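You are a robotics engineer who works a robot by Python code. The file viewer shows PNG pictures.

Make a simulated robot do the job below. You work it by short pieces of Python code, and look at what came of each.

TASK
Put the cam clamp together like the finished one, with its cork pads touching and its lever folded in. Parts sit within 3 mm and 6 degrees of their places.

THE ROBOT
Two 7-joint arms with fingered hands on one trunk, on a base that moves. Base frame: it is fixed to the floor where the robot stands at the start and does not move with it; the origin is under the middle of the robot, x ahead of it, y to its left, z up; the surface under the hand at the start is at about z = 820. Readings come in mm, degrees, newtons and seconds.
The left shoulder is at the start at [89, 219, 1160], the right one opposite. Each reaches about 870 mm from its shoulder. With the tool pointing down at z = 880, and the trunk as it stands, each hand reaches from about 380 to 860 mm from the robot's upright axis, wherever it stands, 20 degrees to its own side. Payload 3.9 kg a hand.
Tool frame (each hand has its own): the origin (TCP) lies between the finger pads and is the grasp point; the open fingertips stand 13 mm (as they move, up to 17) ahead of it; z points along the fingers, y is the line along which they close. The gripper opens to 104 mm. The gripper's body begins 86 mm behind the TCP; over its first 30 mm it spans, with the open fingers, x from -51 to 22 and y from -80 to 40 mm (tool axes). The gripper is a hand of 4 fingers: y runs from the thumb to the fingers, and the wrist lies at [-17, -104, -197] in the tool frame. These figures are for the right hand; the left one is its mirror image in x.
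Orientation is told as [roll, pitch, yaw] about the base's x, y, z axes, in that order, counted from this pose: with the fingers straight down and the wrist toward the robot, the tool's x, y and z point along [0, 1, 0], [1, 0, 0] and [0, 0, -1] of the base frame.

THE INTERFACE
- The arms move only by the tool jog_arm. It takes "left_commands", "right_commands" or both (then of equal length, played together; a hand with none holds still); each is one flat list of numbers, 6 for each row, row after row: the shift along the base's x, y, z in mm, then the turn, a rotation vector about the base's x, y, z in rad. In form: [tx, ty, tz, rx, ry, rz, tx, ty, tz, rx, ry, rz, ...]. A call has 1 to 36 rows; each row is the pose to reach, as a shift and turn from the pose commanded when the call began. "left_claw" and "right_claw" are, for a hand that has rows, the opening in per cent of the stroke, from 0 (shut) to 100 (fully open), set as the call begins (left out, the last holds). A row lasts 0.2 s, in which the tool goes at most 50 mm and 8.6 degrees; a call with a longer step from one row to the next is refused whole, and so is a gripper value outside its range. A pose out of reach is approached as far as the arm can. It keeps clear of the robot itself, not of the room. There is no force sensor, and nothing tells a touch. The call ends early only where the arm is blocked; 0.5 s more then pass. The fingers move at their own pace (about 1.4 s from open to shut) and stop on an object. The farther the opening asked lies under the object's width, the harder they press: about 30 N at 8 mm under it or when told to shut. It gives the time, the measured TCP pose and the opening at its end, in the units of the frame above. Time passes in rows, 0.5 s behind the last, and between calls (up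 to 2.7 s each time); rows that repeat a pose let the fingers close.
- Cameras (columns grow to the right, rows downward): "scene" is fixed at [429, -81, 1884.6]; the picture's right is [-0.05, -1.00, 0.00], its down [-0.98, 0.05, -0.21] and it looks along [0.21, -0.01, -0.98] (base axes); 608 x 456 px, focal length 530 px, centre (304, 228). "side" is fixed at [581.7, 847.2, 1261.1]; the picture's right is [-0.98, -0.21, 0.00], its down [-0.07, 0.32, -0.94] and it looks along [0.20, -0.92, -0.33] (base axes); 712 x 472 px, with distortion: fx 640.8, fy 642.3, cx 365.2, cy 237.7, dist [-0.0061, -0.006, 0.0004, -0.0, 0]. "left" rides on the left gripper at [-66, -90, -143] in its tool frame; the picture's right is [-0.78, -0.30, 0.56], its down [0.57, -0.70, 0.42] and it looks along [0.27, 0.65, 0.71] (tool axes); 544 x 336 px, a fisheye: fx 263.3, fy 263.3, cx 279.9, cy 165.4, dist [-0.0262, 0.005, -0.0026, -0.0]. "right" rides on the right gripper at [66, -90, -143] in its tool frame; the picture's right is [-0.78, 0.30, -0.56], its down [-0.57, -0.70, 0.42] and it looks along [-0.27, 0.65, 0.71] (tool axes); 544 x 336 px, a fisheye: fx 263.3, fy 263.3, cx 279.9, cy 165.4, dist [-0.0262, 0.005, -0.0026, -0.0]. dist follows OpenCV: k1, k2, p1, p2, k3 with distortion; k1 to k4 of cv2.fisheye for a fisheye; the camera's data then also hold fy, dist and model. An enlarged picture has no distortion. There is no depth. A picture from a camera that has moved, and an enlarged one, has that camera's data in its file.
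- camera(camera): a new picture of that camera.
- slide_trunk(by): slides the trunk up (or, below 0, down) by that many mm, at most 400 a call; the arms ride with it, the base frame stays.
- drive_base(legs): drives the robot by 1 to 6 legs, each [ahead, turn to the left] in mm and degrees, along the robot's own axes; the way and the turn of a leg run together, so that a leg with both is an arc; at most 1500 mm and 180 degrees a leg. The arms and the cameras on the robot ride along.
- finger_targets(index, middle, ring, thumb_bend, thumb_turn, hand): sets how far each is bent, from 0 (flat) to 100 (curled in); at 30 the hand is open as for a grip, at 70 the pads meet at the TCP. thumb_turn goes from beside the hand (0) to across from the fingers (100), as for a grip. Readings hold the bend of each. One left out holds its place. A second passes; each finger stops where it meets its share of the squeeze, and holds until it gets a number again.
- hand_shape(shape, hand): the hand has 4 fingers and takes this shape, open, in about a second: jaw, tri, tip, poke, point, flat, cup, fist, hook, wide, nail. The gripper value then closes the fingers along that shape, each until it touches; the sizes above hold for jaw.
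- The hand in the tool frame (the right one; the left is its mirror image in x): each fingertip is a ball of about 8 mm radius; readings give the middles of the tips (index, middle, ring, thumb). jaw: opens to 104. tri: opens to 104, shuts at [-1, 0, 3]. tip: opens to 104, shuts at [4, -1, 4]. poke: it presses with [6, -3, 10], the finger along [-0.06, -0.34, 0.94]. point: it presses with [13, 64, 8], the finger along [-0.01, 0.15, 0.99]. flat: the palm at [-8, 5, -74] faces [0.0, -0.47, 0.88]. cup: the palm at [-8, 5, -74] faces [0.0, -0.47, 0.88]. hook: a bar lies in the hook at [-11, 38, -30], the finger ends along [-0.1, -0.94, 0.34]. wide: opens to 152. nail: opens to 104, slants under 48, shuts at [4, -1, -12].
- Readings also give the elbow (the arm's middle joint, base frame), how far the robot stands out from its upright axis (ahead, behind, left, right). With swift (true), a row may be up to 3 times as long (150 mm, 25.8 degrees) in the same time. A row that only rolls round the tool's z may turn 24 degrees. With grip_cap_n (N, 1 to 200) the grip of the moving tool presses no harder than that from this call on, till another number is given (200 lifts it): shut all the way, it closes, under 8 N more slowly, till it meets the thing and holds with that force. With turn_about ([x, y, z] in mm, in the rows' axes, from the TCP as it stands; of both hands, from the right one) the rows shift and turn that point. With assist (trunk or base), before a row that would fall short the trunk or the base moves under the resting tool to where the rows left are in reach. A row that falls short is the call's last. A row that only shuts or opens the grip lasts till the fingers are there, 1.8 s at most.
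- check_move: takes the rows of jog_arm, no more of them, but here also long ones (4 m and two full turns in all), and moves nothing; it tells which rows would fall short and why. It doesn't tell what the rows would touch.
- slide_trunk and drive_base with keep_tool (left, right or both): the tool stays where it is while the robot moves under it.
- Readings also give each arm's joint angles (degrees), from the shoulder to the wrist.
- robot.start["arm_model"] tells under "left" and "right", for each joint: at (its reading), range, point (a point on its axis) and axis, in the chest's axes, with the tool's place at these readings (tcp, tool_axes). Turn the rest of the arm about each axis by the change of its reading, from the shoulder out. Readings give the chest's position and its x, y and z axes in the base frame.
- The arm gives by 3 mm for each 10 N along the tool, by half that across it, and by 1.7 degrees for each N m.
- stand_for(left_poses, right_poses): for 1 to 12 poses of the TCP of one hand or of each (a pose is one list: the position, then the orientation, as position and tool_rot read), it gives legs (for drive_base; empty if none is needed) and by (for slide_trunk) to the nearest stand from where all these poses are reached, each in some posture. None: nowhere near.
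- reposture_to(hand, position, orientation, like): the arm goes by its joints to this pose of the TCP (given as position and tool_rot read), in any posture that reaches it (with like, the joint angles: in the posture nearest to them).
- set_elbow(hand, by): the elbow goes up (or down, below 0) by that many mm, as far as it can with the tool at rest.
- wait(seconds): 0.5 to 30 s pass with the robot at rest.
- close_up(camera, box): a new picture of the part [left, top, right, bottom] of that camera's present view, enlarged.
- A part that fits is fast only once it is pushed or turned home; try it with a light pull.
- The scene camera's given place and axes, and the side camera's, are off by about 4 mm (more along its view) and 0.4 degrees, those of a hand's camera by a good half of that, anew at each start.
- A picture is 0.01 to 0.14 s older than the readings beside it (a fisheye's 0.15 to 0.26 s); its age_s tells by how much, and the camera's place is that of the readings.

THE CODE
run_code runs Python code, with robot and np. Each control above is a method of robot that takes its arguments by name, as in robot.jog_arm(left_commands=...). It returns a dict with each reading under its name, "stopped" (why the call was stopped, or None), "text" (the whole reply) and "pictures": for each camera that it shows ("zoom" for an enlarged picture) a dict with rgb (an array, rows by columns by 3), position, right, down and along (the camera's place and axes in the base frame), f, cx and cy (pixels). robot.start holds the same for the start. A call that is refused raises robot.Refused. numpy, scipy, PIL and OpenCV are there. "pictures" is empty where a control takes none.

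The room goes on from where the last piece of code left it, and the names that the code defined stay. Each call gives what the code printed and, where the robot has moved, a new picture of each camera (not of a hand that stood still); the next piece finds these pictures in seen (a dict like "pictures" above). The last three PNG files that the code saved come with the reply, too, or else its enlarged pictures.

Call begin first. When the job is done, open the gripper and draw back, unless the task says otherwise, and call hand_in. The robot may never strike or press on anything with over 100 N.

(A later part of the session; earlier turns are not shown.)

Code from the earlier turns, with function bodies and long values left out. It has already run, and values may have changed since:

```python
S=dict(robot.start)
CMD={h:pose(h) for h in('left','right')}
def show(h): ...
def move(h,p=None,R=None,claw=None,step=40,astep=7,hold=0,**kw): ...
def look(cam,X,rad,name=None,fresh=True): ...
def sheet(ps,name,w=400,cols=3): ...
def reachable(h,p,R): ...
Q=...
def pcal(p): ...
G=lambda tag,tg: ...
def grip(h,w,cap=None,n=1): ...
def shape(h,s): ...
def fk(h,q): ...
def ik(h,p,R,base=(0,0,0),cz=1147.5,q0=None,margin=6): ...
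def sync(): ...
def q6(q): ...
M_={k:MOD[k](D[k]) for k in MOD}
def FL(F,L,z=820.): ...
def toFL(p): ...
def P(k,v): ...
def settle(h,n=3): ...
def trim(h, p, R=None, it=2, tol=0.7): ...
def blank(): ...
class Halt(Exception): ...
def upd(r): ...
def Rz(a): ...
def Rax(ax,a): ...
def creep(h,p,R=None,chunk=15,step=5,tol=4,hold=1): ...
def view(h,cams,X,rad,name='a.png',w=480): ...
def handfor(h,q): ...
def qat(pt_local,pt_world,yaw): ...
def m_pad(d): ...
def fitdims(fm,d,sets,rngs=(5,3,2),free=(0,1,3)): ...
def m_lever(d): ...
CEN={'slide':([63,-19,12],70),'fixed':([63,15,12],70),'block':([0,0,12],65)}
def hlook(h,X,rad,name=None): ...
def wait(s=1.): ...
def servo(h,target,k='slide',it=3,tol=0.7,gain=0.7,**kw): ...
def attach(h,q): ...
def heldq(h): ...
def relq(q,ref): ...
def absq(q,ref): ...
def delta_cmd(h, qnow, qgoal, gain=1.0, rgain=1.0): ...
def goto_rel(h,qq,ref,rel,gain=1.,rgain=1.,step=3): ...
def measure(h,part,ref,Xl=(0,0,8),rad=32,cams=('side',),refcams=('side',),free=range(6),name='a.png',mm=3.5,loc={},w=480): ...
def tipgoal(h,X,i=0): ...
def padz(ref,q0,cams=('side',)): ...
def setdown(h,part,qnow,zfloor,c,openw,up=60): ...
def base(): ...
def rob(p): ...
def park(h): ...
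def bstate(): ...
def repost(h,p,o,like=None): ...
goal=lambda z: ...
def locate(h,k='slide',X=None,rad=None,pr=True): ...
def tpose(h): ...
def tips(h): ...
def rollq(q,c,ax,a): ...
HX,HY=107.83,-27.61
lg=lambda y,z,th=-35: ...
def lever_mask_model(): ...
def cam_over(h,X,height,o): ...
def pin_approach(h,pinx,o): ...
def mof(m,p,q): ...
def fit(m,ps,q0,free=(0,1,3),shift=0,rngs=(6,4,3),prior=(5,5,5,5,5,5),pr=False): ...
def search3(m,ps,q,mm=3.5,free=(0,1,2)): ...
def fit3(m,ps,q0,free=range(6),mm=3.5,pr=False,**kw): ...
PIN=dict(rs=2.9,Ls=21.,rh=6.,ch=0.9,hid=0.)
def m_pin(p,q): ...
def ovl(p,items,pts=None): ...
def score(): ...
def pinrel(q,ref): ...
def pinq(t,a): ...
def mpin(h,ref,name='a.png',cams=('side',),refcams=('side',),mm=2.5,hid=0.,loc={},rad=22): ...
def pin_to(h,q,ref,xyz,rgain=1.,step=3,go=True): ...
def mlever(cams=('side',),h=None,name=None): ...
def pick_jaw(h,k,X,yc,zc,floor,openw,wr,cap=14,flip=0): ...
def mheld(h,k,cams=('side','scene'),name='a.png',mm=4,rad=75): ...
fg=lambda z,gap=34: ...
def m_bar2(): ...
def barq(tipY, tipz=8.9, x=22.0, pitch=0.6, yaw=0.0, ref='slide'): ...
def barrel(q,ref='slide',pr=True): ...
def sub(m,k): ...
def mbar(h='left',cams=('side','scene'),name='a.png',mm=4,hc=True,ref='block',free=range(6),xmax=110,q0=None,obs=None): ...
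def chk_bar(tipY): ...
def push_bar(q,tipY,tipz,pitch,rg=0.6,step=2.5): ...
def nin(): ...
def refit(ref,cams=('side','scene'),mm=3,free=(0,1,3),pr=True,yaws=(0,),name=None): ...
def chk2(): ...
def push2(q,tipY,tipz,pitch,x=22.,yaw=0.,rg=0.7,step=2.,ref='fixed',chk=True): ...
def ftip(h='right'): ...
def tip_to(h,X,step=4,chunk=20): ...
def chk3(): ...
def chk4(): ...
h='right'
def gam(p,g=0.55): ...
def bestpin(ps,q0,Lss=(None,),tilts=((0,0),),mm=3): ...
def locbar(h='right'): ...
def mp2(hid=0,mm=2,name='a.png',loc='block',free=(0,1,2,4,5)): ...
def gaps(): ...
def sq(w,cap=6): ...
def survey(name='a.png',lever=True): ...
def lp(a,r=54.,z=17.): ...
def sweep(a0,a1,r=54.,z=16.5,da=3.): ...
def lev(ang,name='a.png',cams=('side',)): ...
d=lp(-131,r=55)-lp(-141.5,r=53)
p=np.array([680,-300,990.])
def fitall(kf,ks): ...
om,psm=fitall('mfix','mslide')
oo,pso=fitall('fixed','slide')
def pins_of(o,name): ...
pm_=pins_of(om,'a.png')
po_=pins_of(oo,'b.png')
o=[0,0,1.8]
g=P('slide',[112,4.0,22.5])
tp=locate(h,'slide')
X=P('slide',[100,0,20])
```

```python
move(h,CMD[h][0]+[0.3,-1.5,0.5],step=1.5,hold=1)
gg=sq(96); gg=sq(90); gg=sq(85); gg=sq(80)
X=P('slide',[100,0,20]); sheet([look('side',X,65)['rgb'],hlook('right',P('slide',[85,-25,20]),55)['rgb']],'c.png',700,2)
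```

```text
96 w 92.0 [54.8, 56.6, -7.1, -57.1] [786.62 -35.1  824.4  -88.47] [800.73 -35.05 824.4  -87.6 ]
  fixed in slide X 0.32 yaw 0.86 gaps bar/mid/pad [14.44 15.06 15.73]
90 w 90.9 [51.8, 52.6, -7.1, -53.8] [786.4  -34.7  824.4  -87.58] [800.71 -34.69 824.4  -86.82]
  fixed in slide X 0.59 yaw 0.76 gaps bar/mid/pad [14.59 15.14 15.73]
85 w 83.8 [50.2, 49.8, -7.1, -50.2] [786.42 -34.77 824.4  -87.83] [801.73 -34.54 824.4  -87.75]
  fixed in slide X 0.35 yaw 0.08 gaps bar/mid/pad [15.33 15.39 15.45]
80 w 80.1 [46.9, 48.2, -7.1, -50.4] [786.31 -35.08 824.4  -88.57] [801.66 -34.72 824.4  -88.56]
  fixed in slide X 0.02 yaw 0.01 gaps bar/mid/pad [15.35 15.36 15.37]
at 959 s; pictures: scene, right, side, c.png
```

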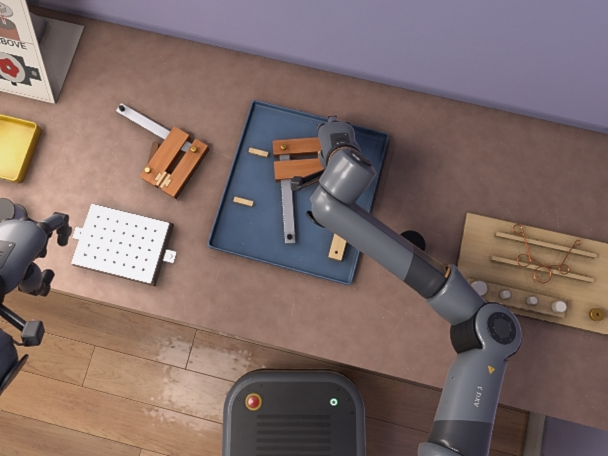

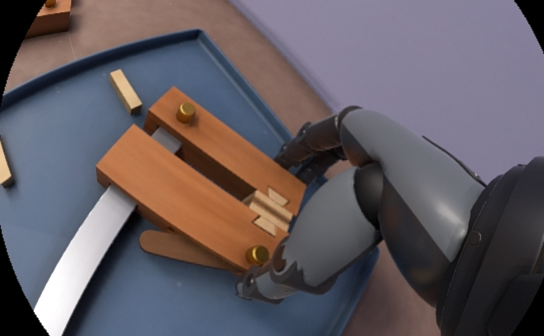

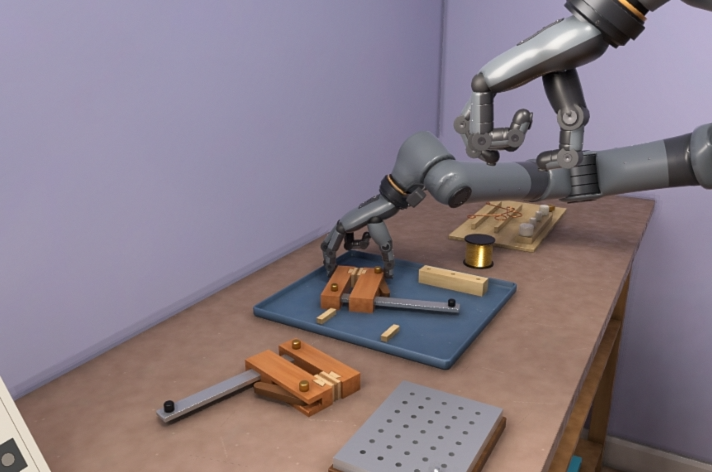

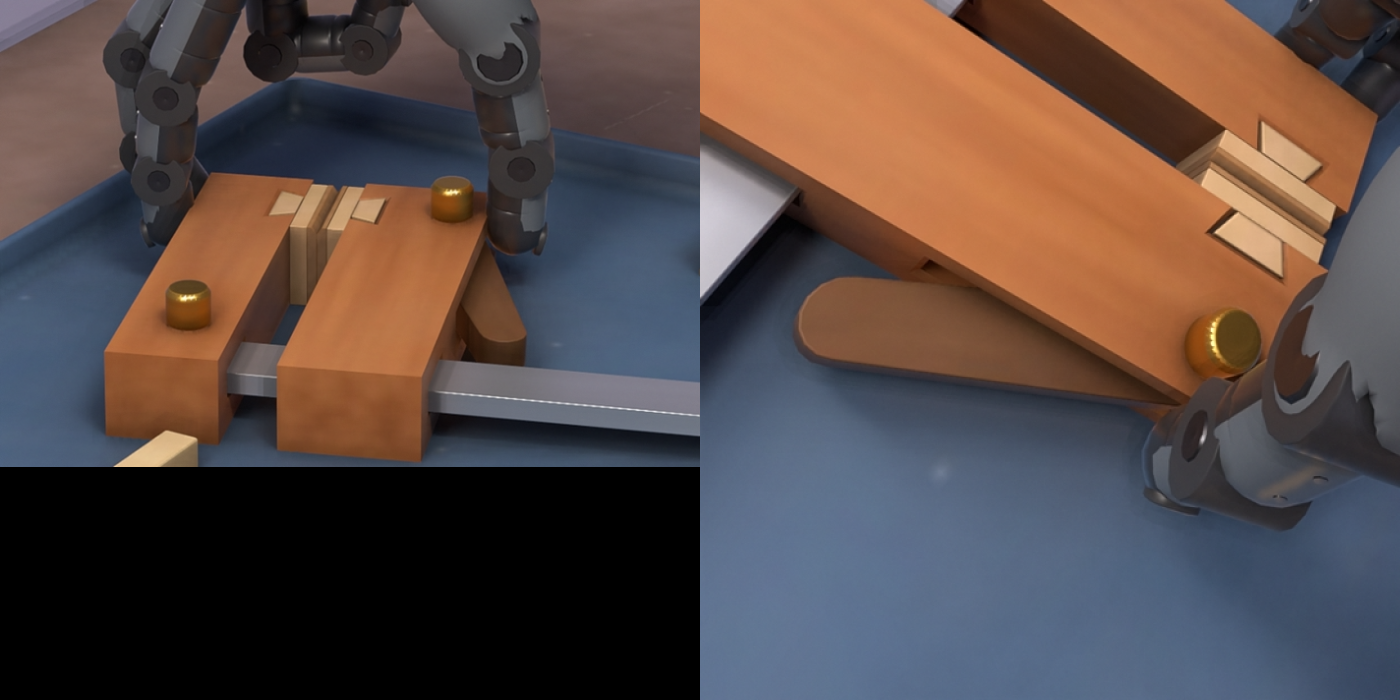

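```python
for w in (85,90,96,104): grip(h,w,cap=6,n=2)
wait(.5)
move(h,CMD[h][0]+[0,0,30],step=5); move(h,CMD[h][0]+[0,0,60],step=15)
p=np.array([680,-300,990.])
if reachable(h,p,[0,0,5]): move(h,p,[0,0,5],step=25,astep=4,hold=1)
wait(.5); survey()
Q['lever']=absq([HX,HY,7.3,-158,0,1],Q['slide']); mlever(('side','scene'))
oo,pso=fitall('fixed','slide'); po_=pins_of(oo,'b.png'); print('pin to pin',np.linalg.norm((po_['brassF']-po_['black'])[:2]))
ims=[]
for o_ in (om,oo):
    X=P(o_['fixed'],[107,-8,20]); ims+=[look('scene',X,28)['rgb'],look('side',X,28)['rgb']]
sheet(ims,'a.png',600,2)
```

```text
[786.34 -35.16 824.4  -88.36] [801.66 -34.91 824.4  -88.27]
bar [720.34 -58.77 832.68   1.34   0.62  -0.47] d [-1.7  0.5 -0.1 -0.4  0.6 -0.1] ['side 57/57', 'scene 34/34', 'side 65/80', 'scene 45/56']
  tip in fixed [22.1  22.79  9.15] yaw -0.38 roll 0.62 pitch -0.47
  tip in slide [22.26 38.15  9.15] yaw -0.29 roll 0.62 pitch -0.47
  fixed in slide X 0.19 yaw 0.09 gaps bar/mid/pad [15.36 15.42 15.49]
lever rel [ 107.41  -27.82    7.35 -158.26   -2.07    0.85] ['side 46/88', 'scene 55/88']
fixed [801.68 -34.99 824.27 -88.26   0.     0.  ] ['side 97/119', 'scene 95/107']
slide [786.32 -35.16 824.34 -88.35   0.     0.  ] ['side 101/113', 'scene 86/101']
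bar [720.34 -58.76 832.71   1.37   0.63  -0.5 ] d [-2.2  0.6 -0.5 -0.4  0.6 -0.5] ['side 56/56', 'scene 33/33', 'side 67/80', 'scene 45/56']
bar tip in fixed [21.98 22.77  9.36] [89.63  0.63 -0.5 ]
bar tip in slide [22.21 38.16  9.29] [89.72  0.63 -0.5 ]
fixed in slide [ 0.27 15.36 -0.07  0.08  0.    0.  ]
lever [ 107.83  -27.61    6.39 -157.81    0.      0.  ] ['side 20/88', 'scene 39/88']
brassF head base in fixed [22.19 12.86 24.22] in slide [22.44 28.25 24.15] ['side 28/36', 'scene 26/36']
brassS head base in fixed [107.38 -43.35  24.22] in slide [107.71 -27.83  24.15] ['side 28/36', 'scene 19/36']
black head base in fixed [  20.6  -173.     13.98] in slide [  21.12 -157.61   13.91] ['side 27/36', 'scene 23/36']
pin to pin 185.86753030359742
at 988 s; pictures: scene, right, side, c.png, b.png, a.png
```

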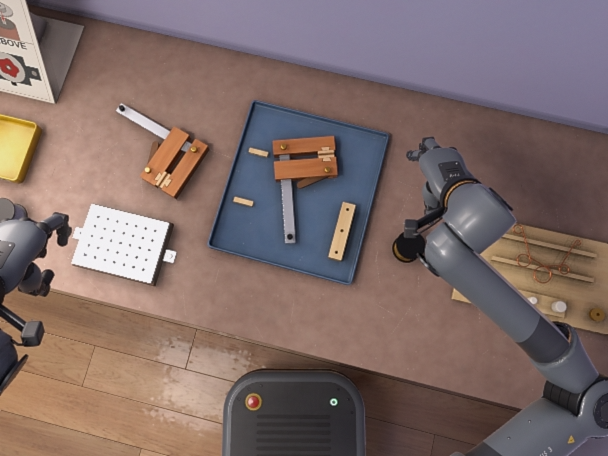

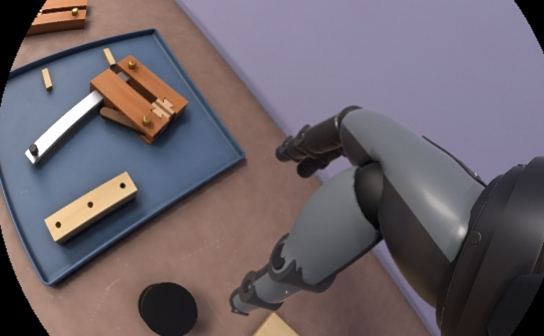

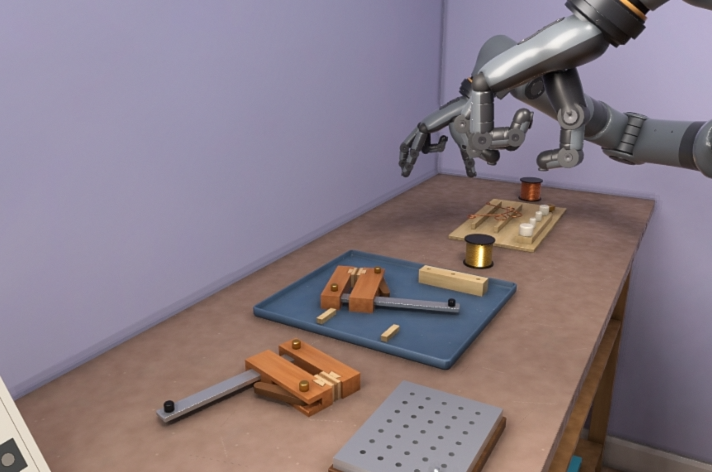

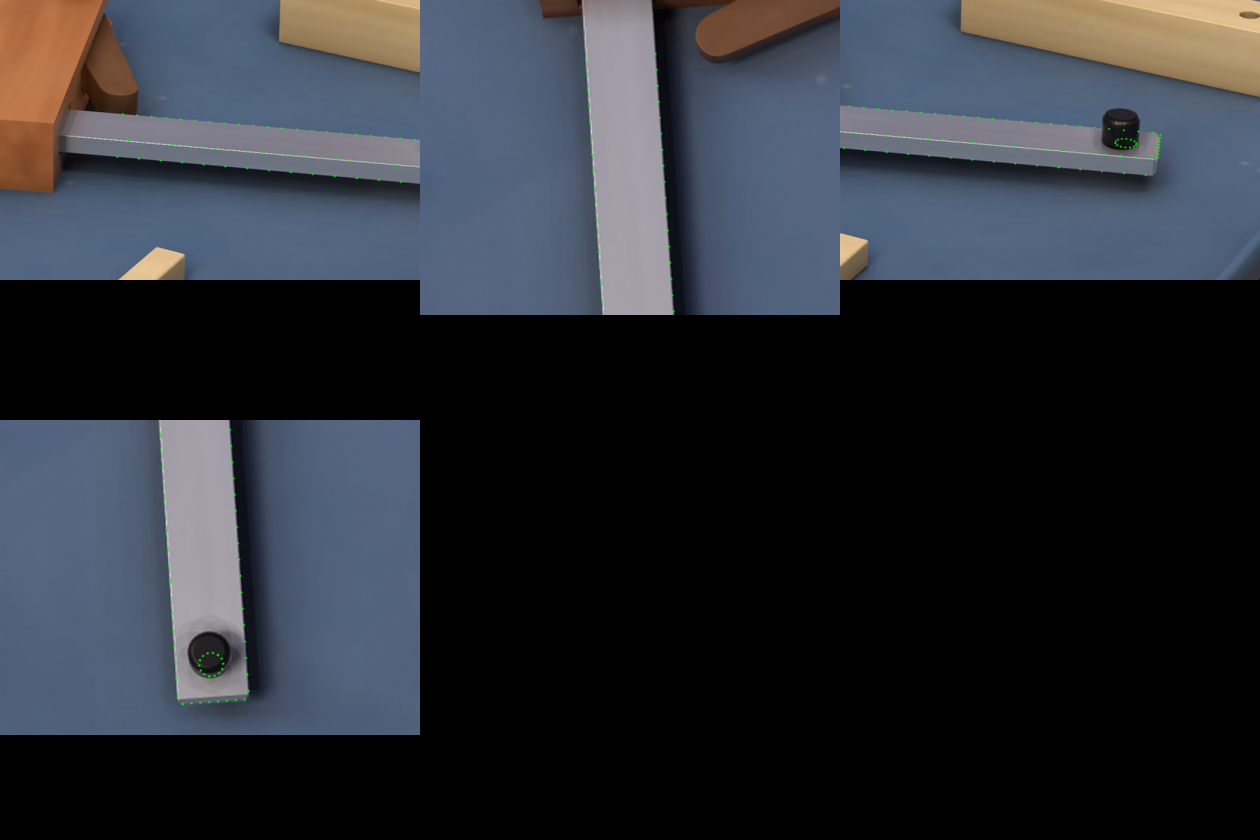

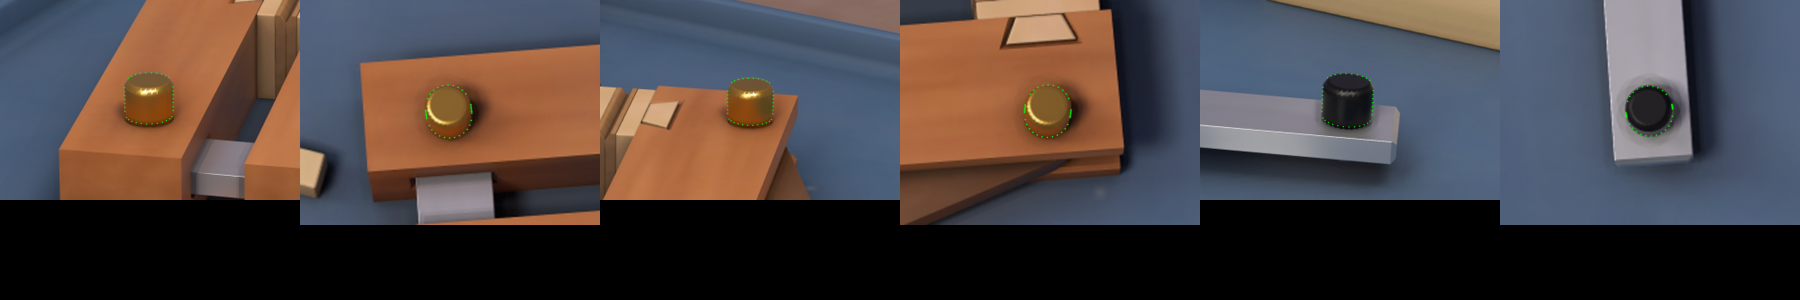

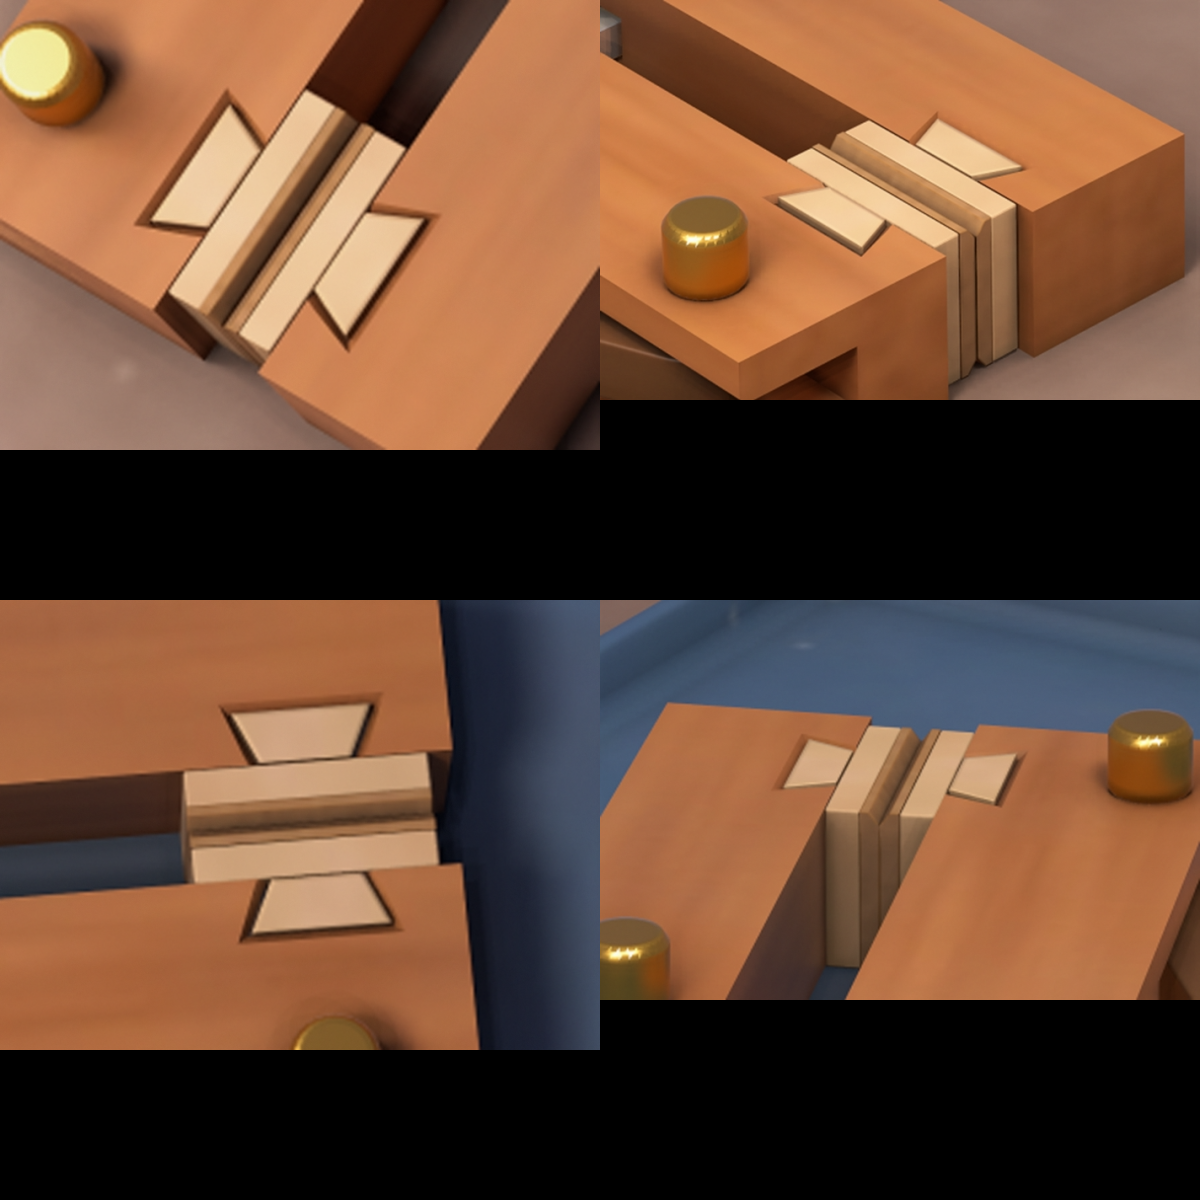

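```python
shape('left','jaw'); grip('left',104,cap=200,n=3); shape('right','jaw'); grip('right',104,n=3)
p=np.array([560,-380,1120.])
if reachable('right',p,[0,0,0]): move('right',p,[0,0,0],step=25,astep=4,hold=1)
p=np.array([540,330,1150.])
if reachable('left',p,[0,0,0]): move('left',p,[0,0,0],step=25,astep=4,hold=1)
wait(5.)
survey(); mlever(('side','scene')); refit('block',yaws=(-1,0,1))
ims=[]
for c in ('scene','side'):
    ims+=[robot.start['pictures'][c]['rgb'],robot.camera(camera=c)['pictures'][c]['rgb']]
sheet(ims,'a.png',760,2)
X=P('slide',[55,-55,10]); Xm=P('mslide',[55,-55,10])
sheet([look('scene',Xm,130)['rgb'],look('scene',X,130)['rgb'],look('side',Xm,125)['rgb'],look('side',X,125)['rgb']],'b.png',700,2)
show('left'); show('right')
```

```text
[786.34 -35.17 824.4  -88.37] [801.66 -34.91 824.4  -88.27]
bar [720.35 -58.78 832.68   1.32   0.62  -0.46] d [-1.7  0.5 -0.1 -0.4  0.6 -0.1] ['side 57/57', 'scene 34/34', 'side 65/80', 'scene 45/56']
  tip in fixed [22.15 22.8   9.12] yaw -0.40 roll 0.62 pitch -0.46
  tip in slide [22.29 38.16  9.12] yaw -0.31 roll 0.62 pitch -0.46
  fixed in slide X 0.18 yaw 0.09 gaps bar/mid/pad [15.35 15.42 15.49]
lever rel [ 107.41  -27.81    7.33 -158.24   -2.      0.83] ['side 45/88', 'scene 52/88']
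   block moved [0.02 0.01 0.  ] yaw -0.03 ['side 107/108', 'scene 80/80'] 
left [ 540.5  330.7 1150.5] [-0.1 -0.1 -0.2] w 95.9 cmd [ 540.  330. 1150.] [0. 0. 0.] t 1008.7
right [ 561.4 -380.1 1120.7] [-0.2  0.1 -0.1] w 96.5 cmd [ 560. -380. 1120.] [0. 0. 0.] t 1008.7
at 1014 s; pictures: scene, right, left, side, a.png, b.png
```

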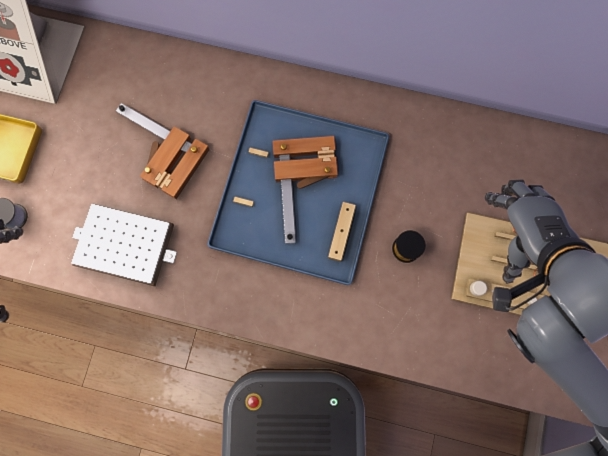

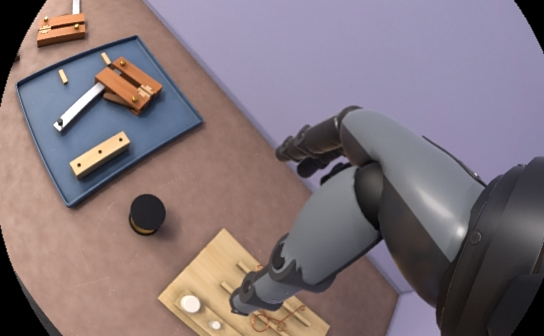

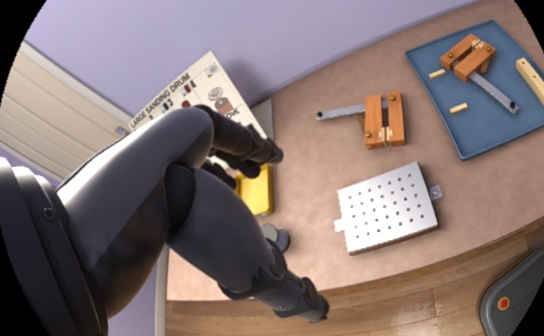

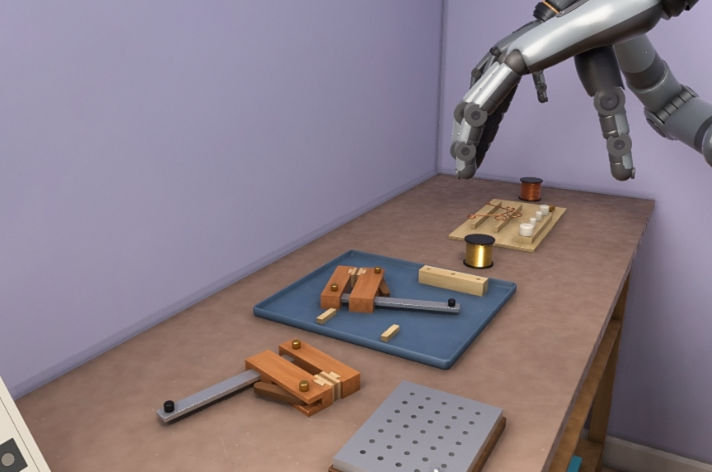

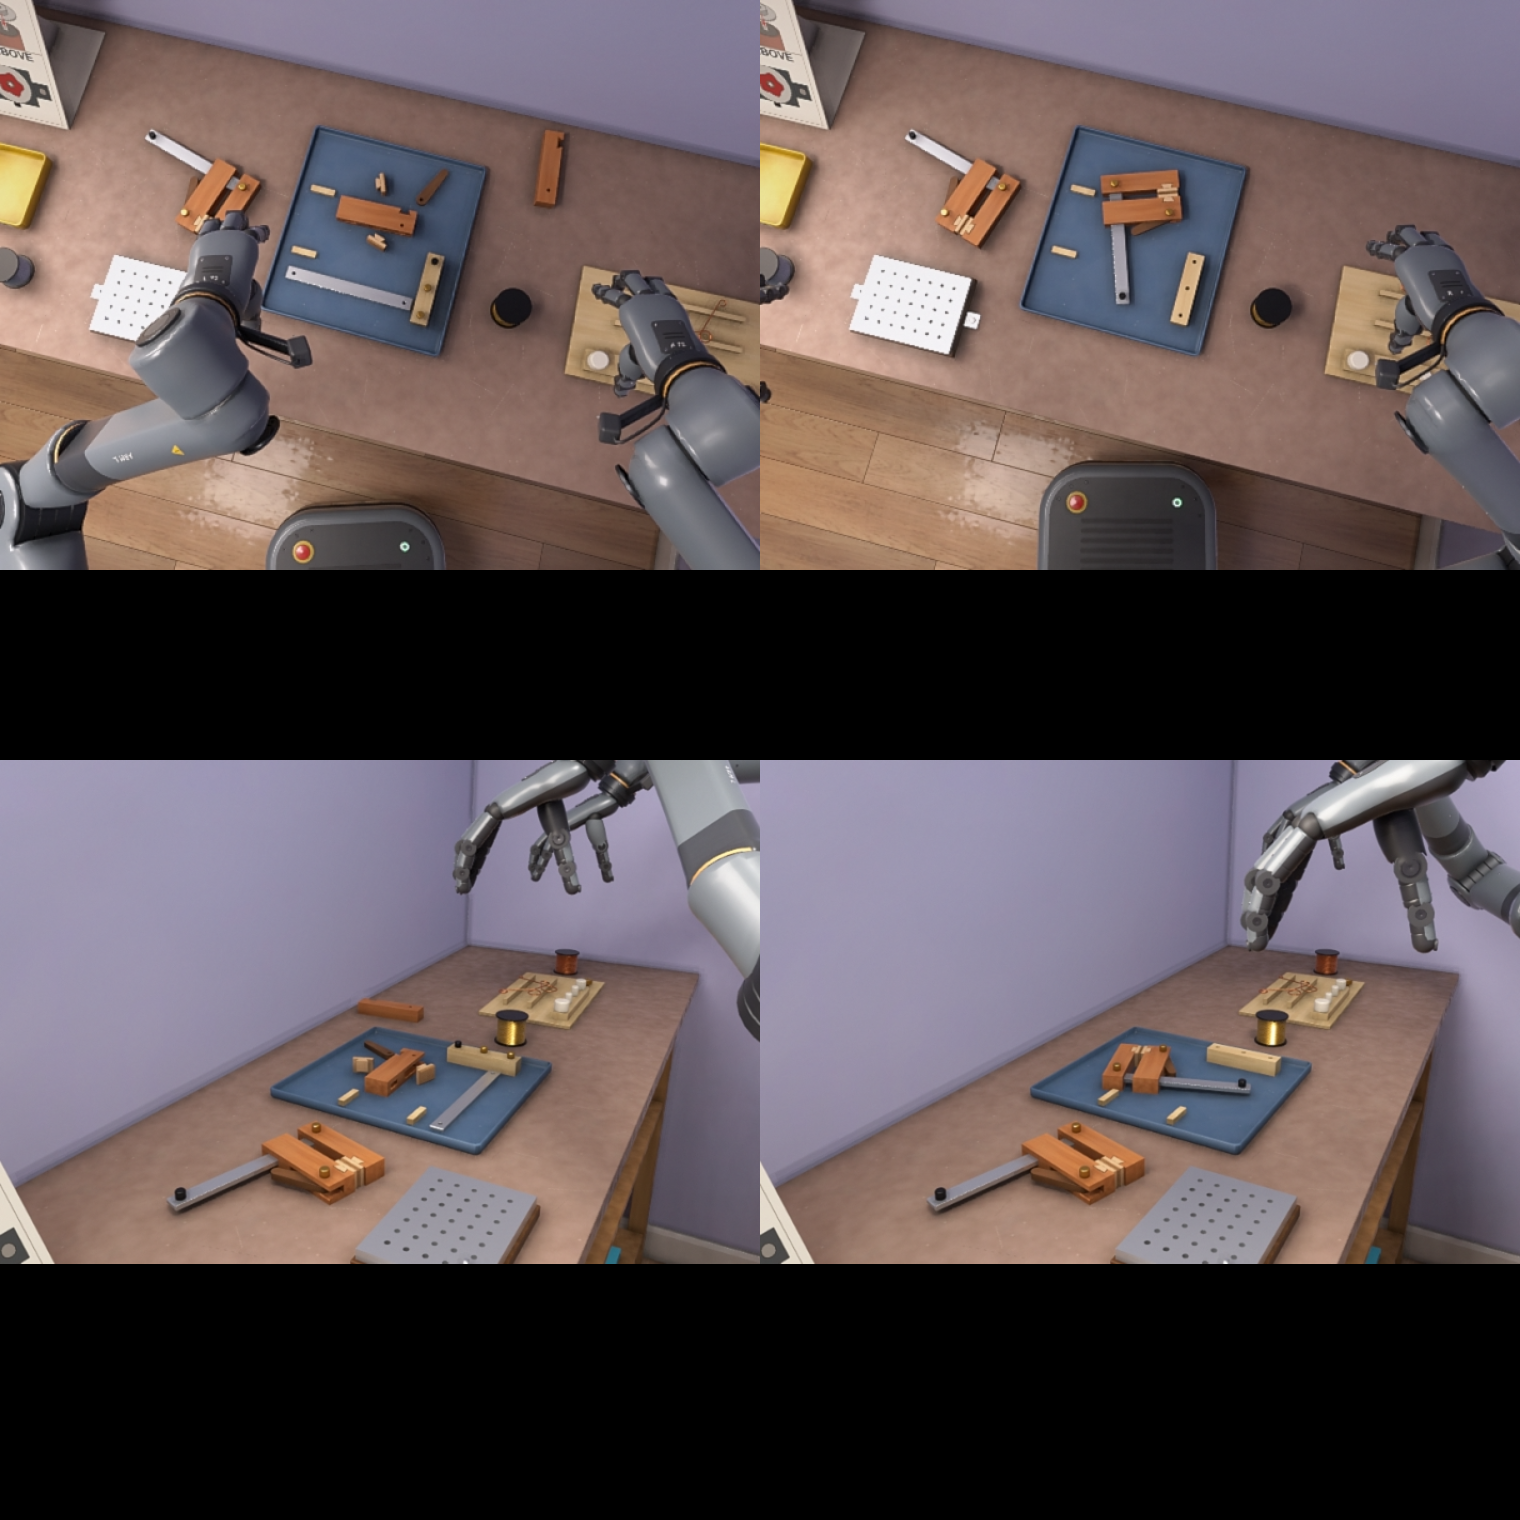

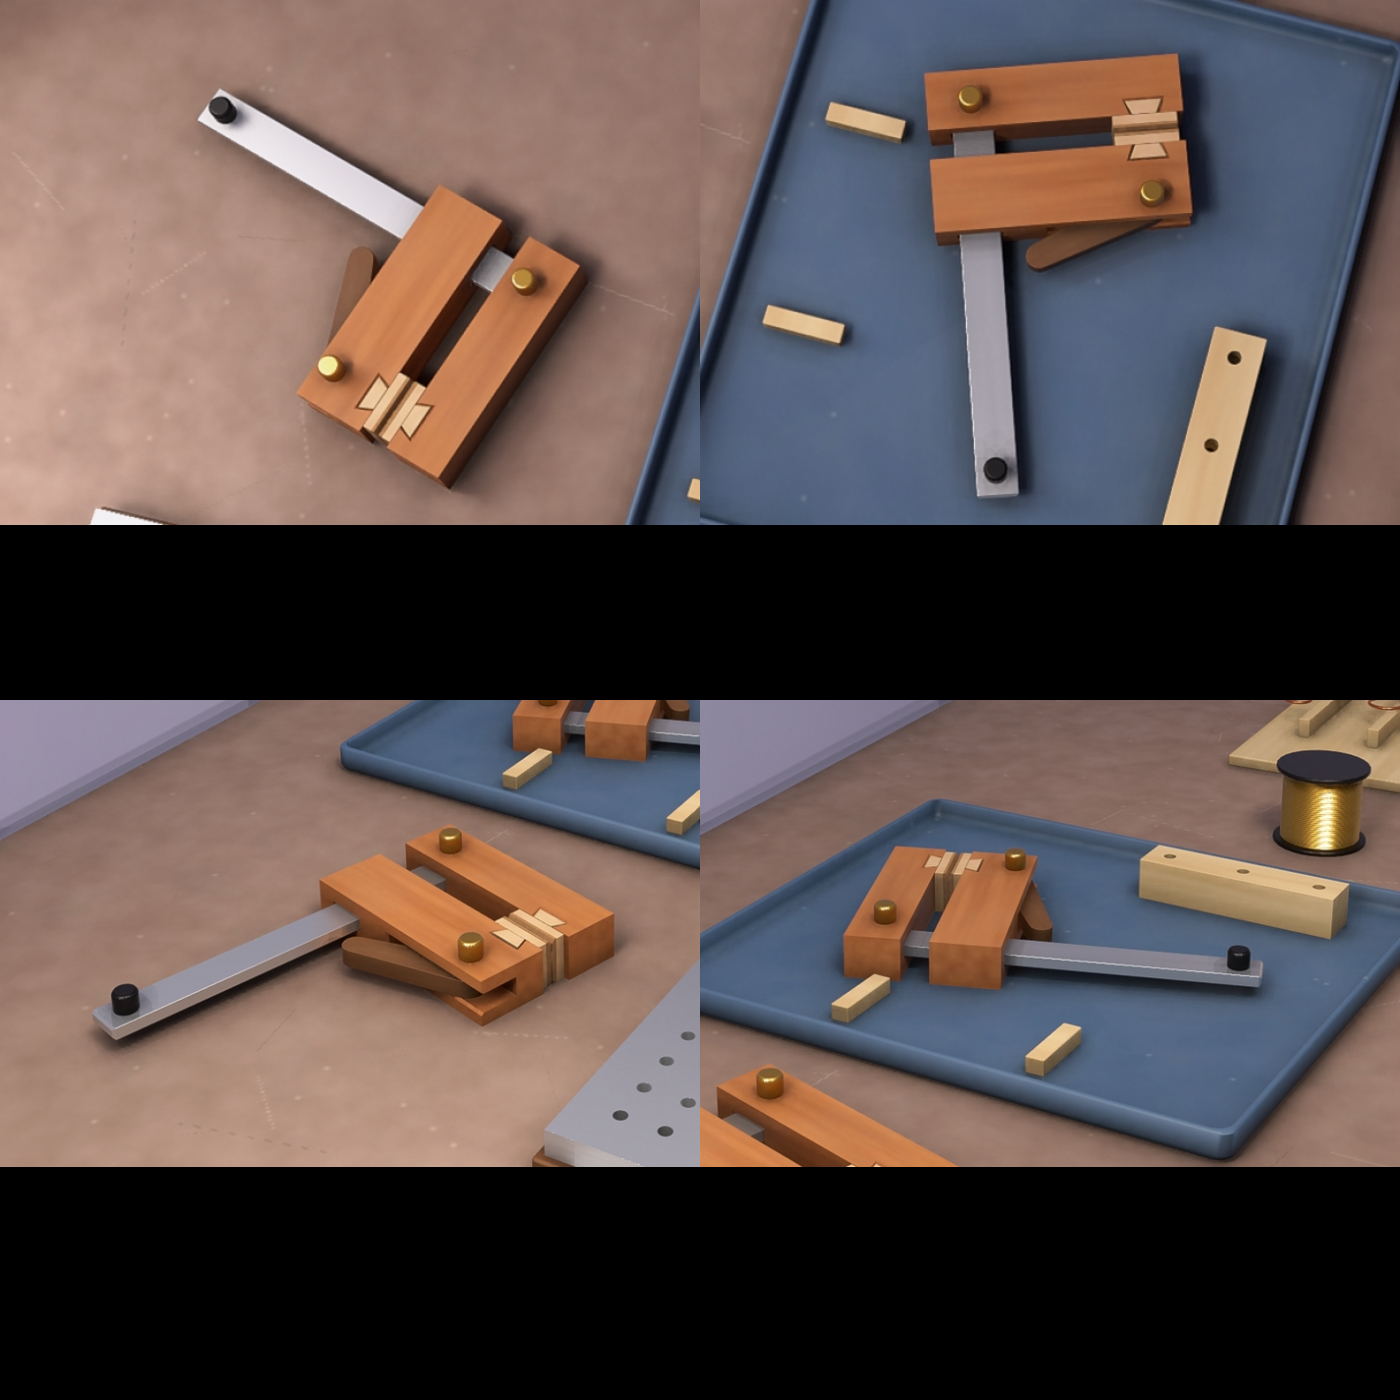

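Request:
hand_in()

```text
Handed in.
```

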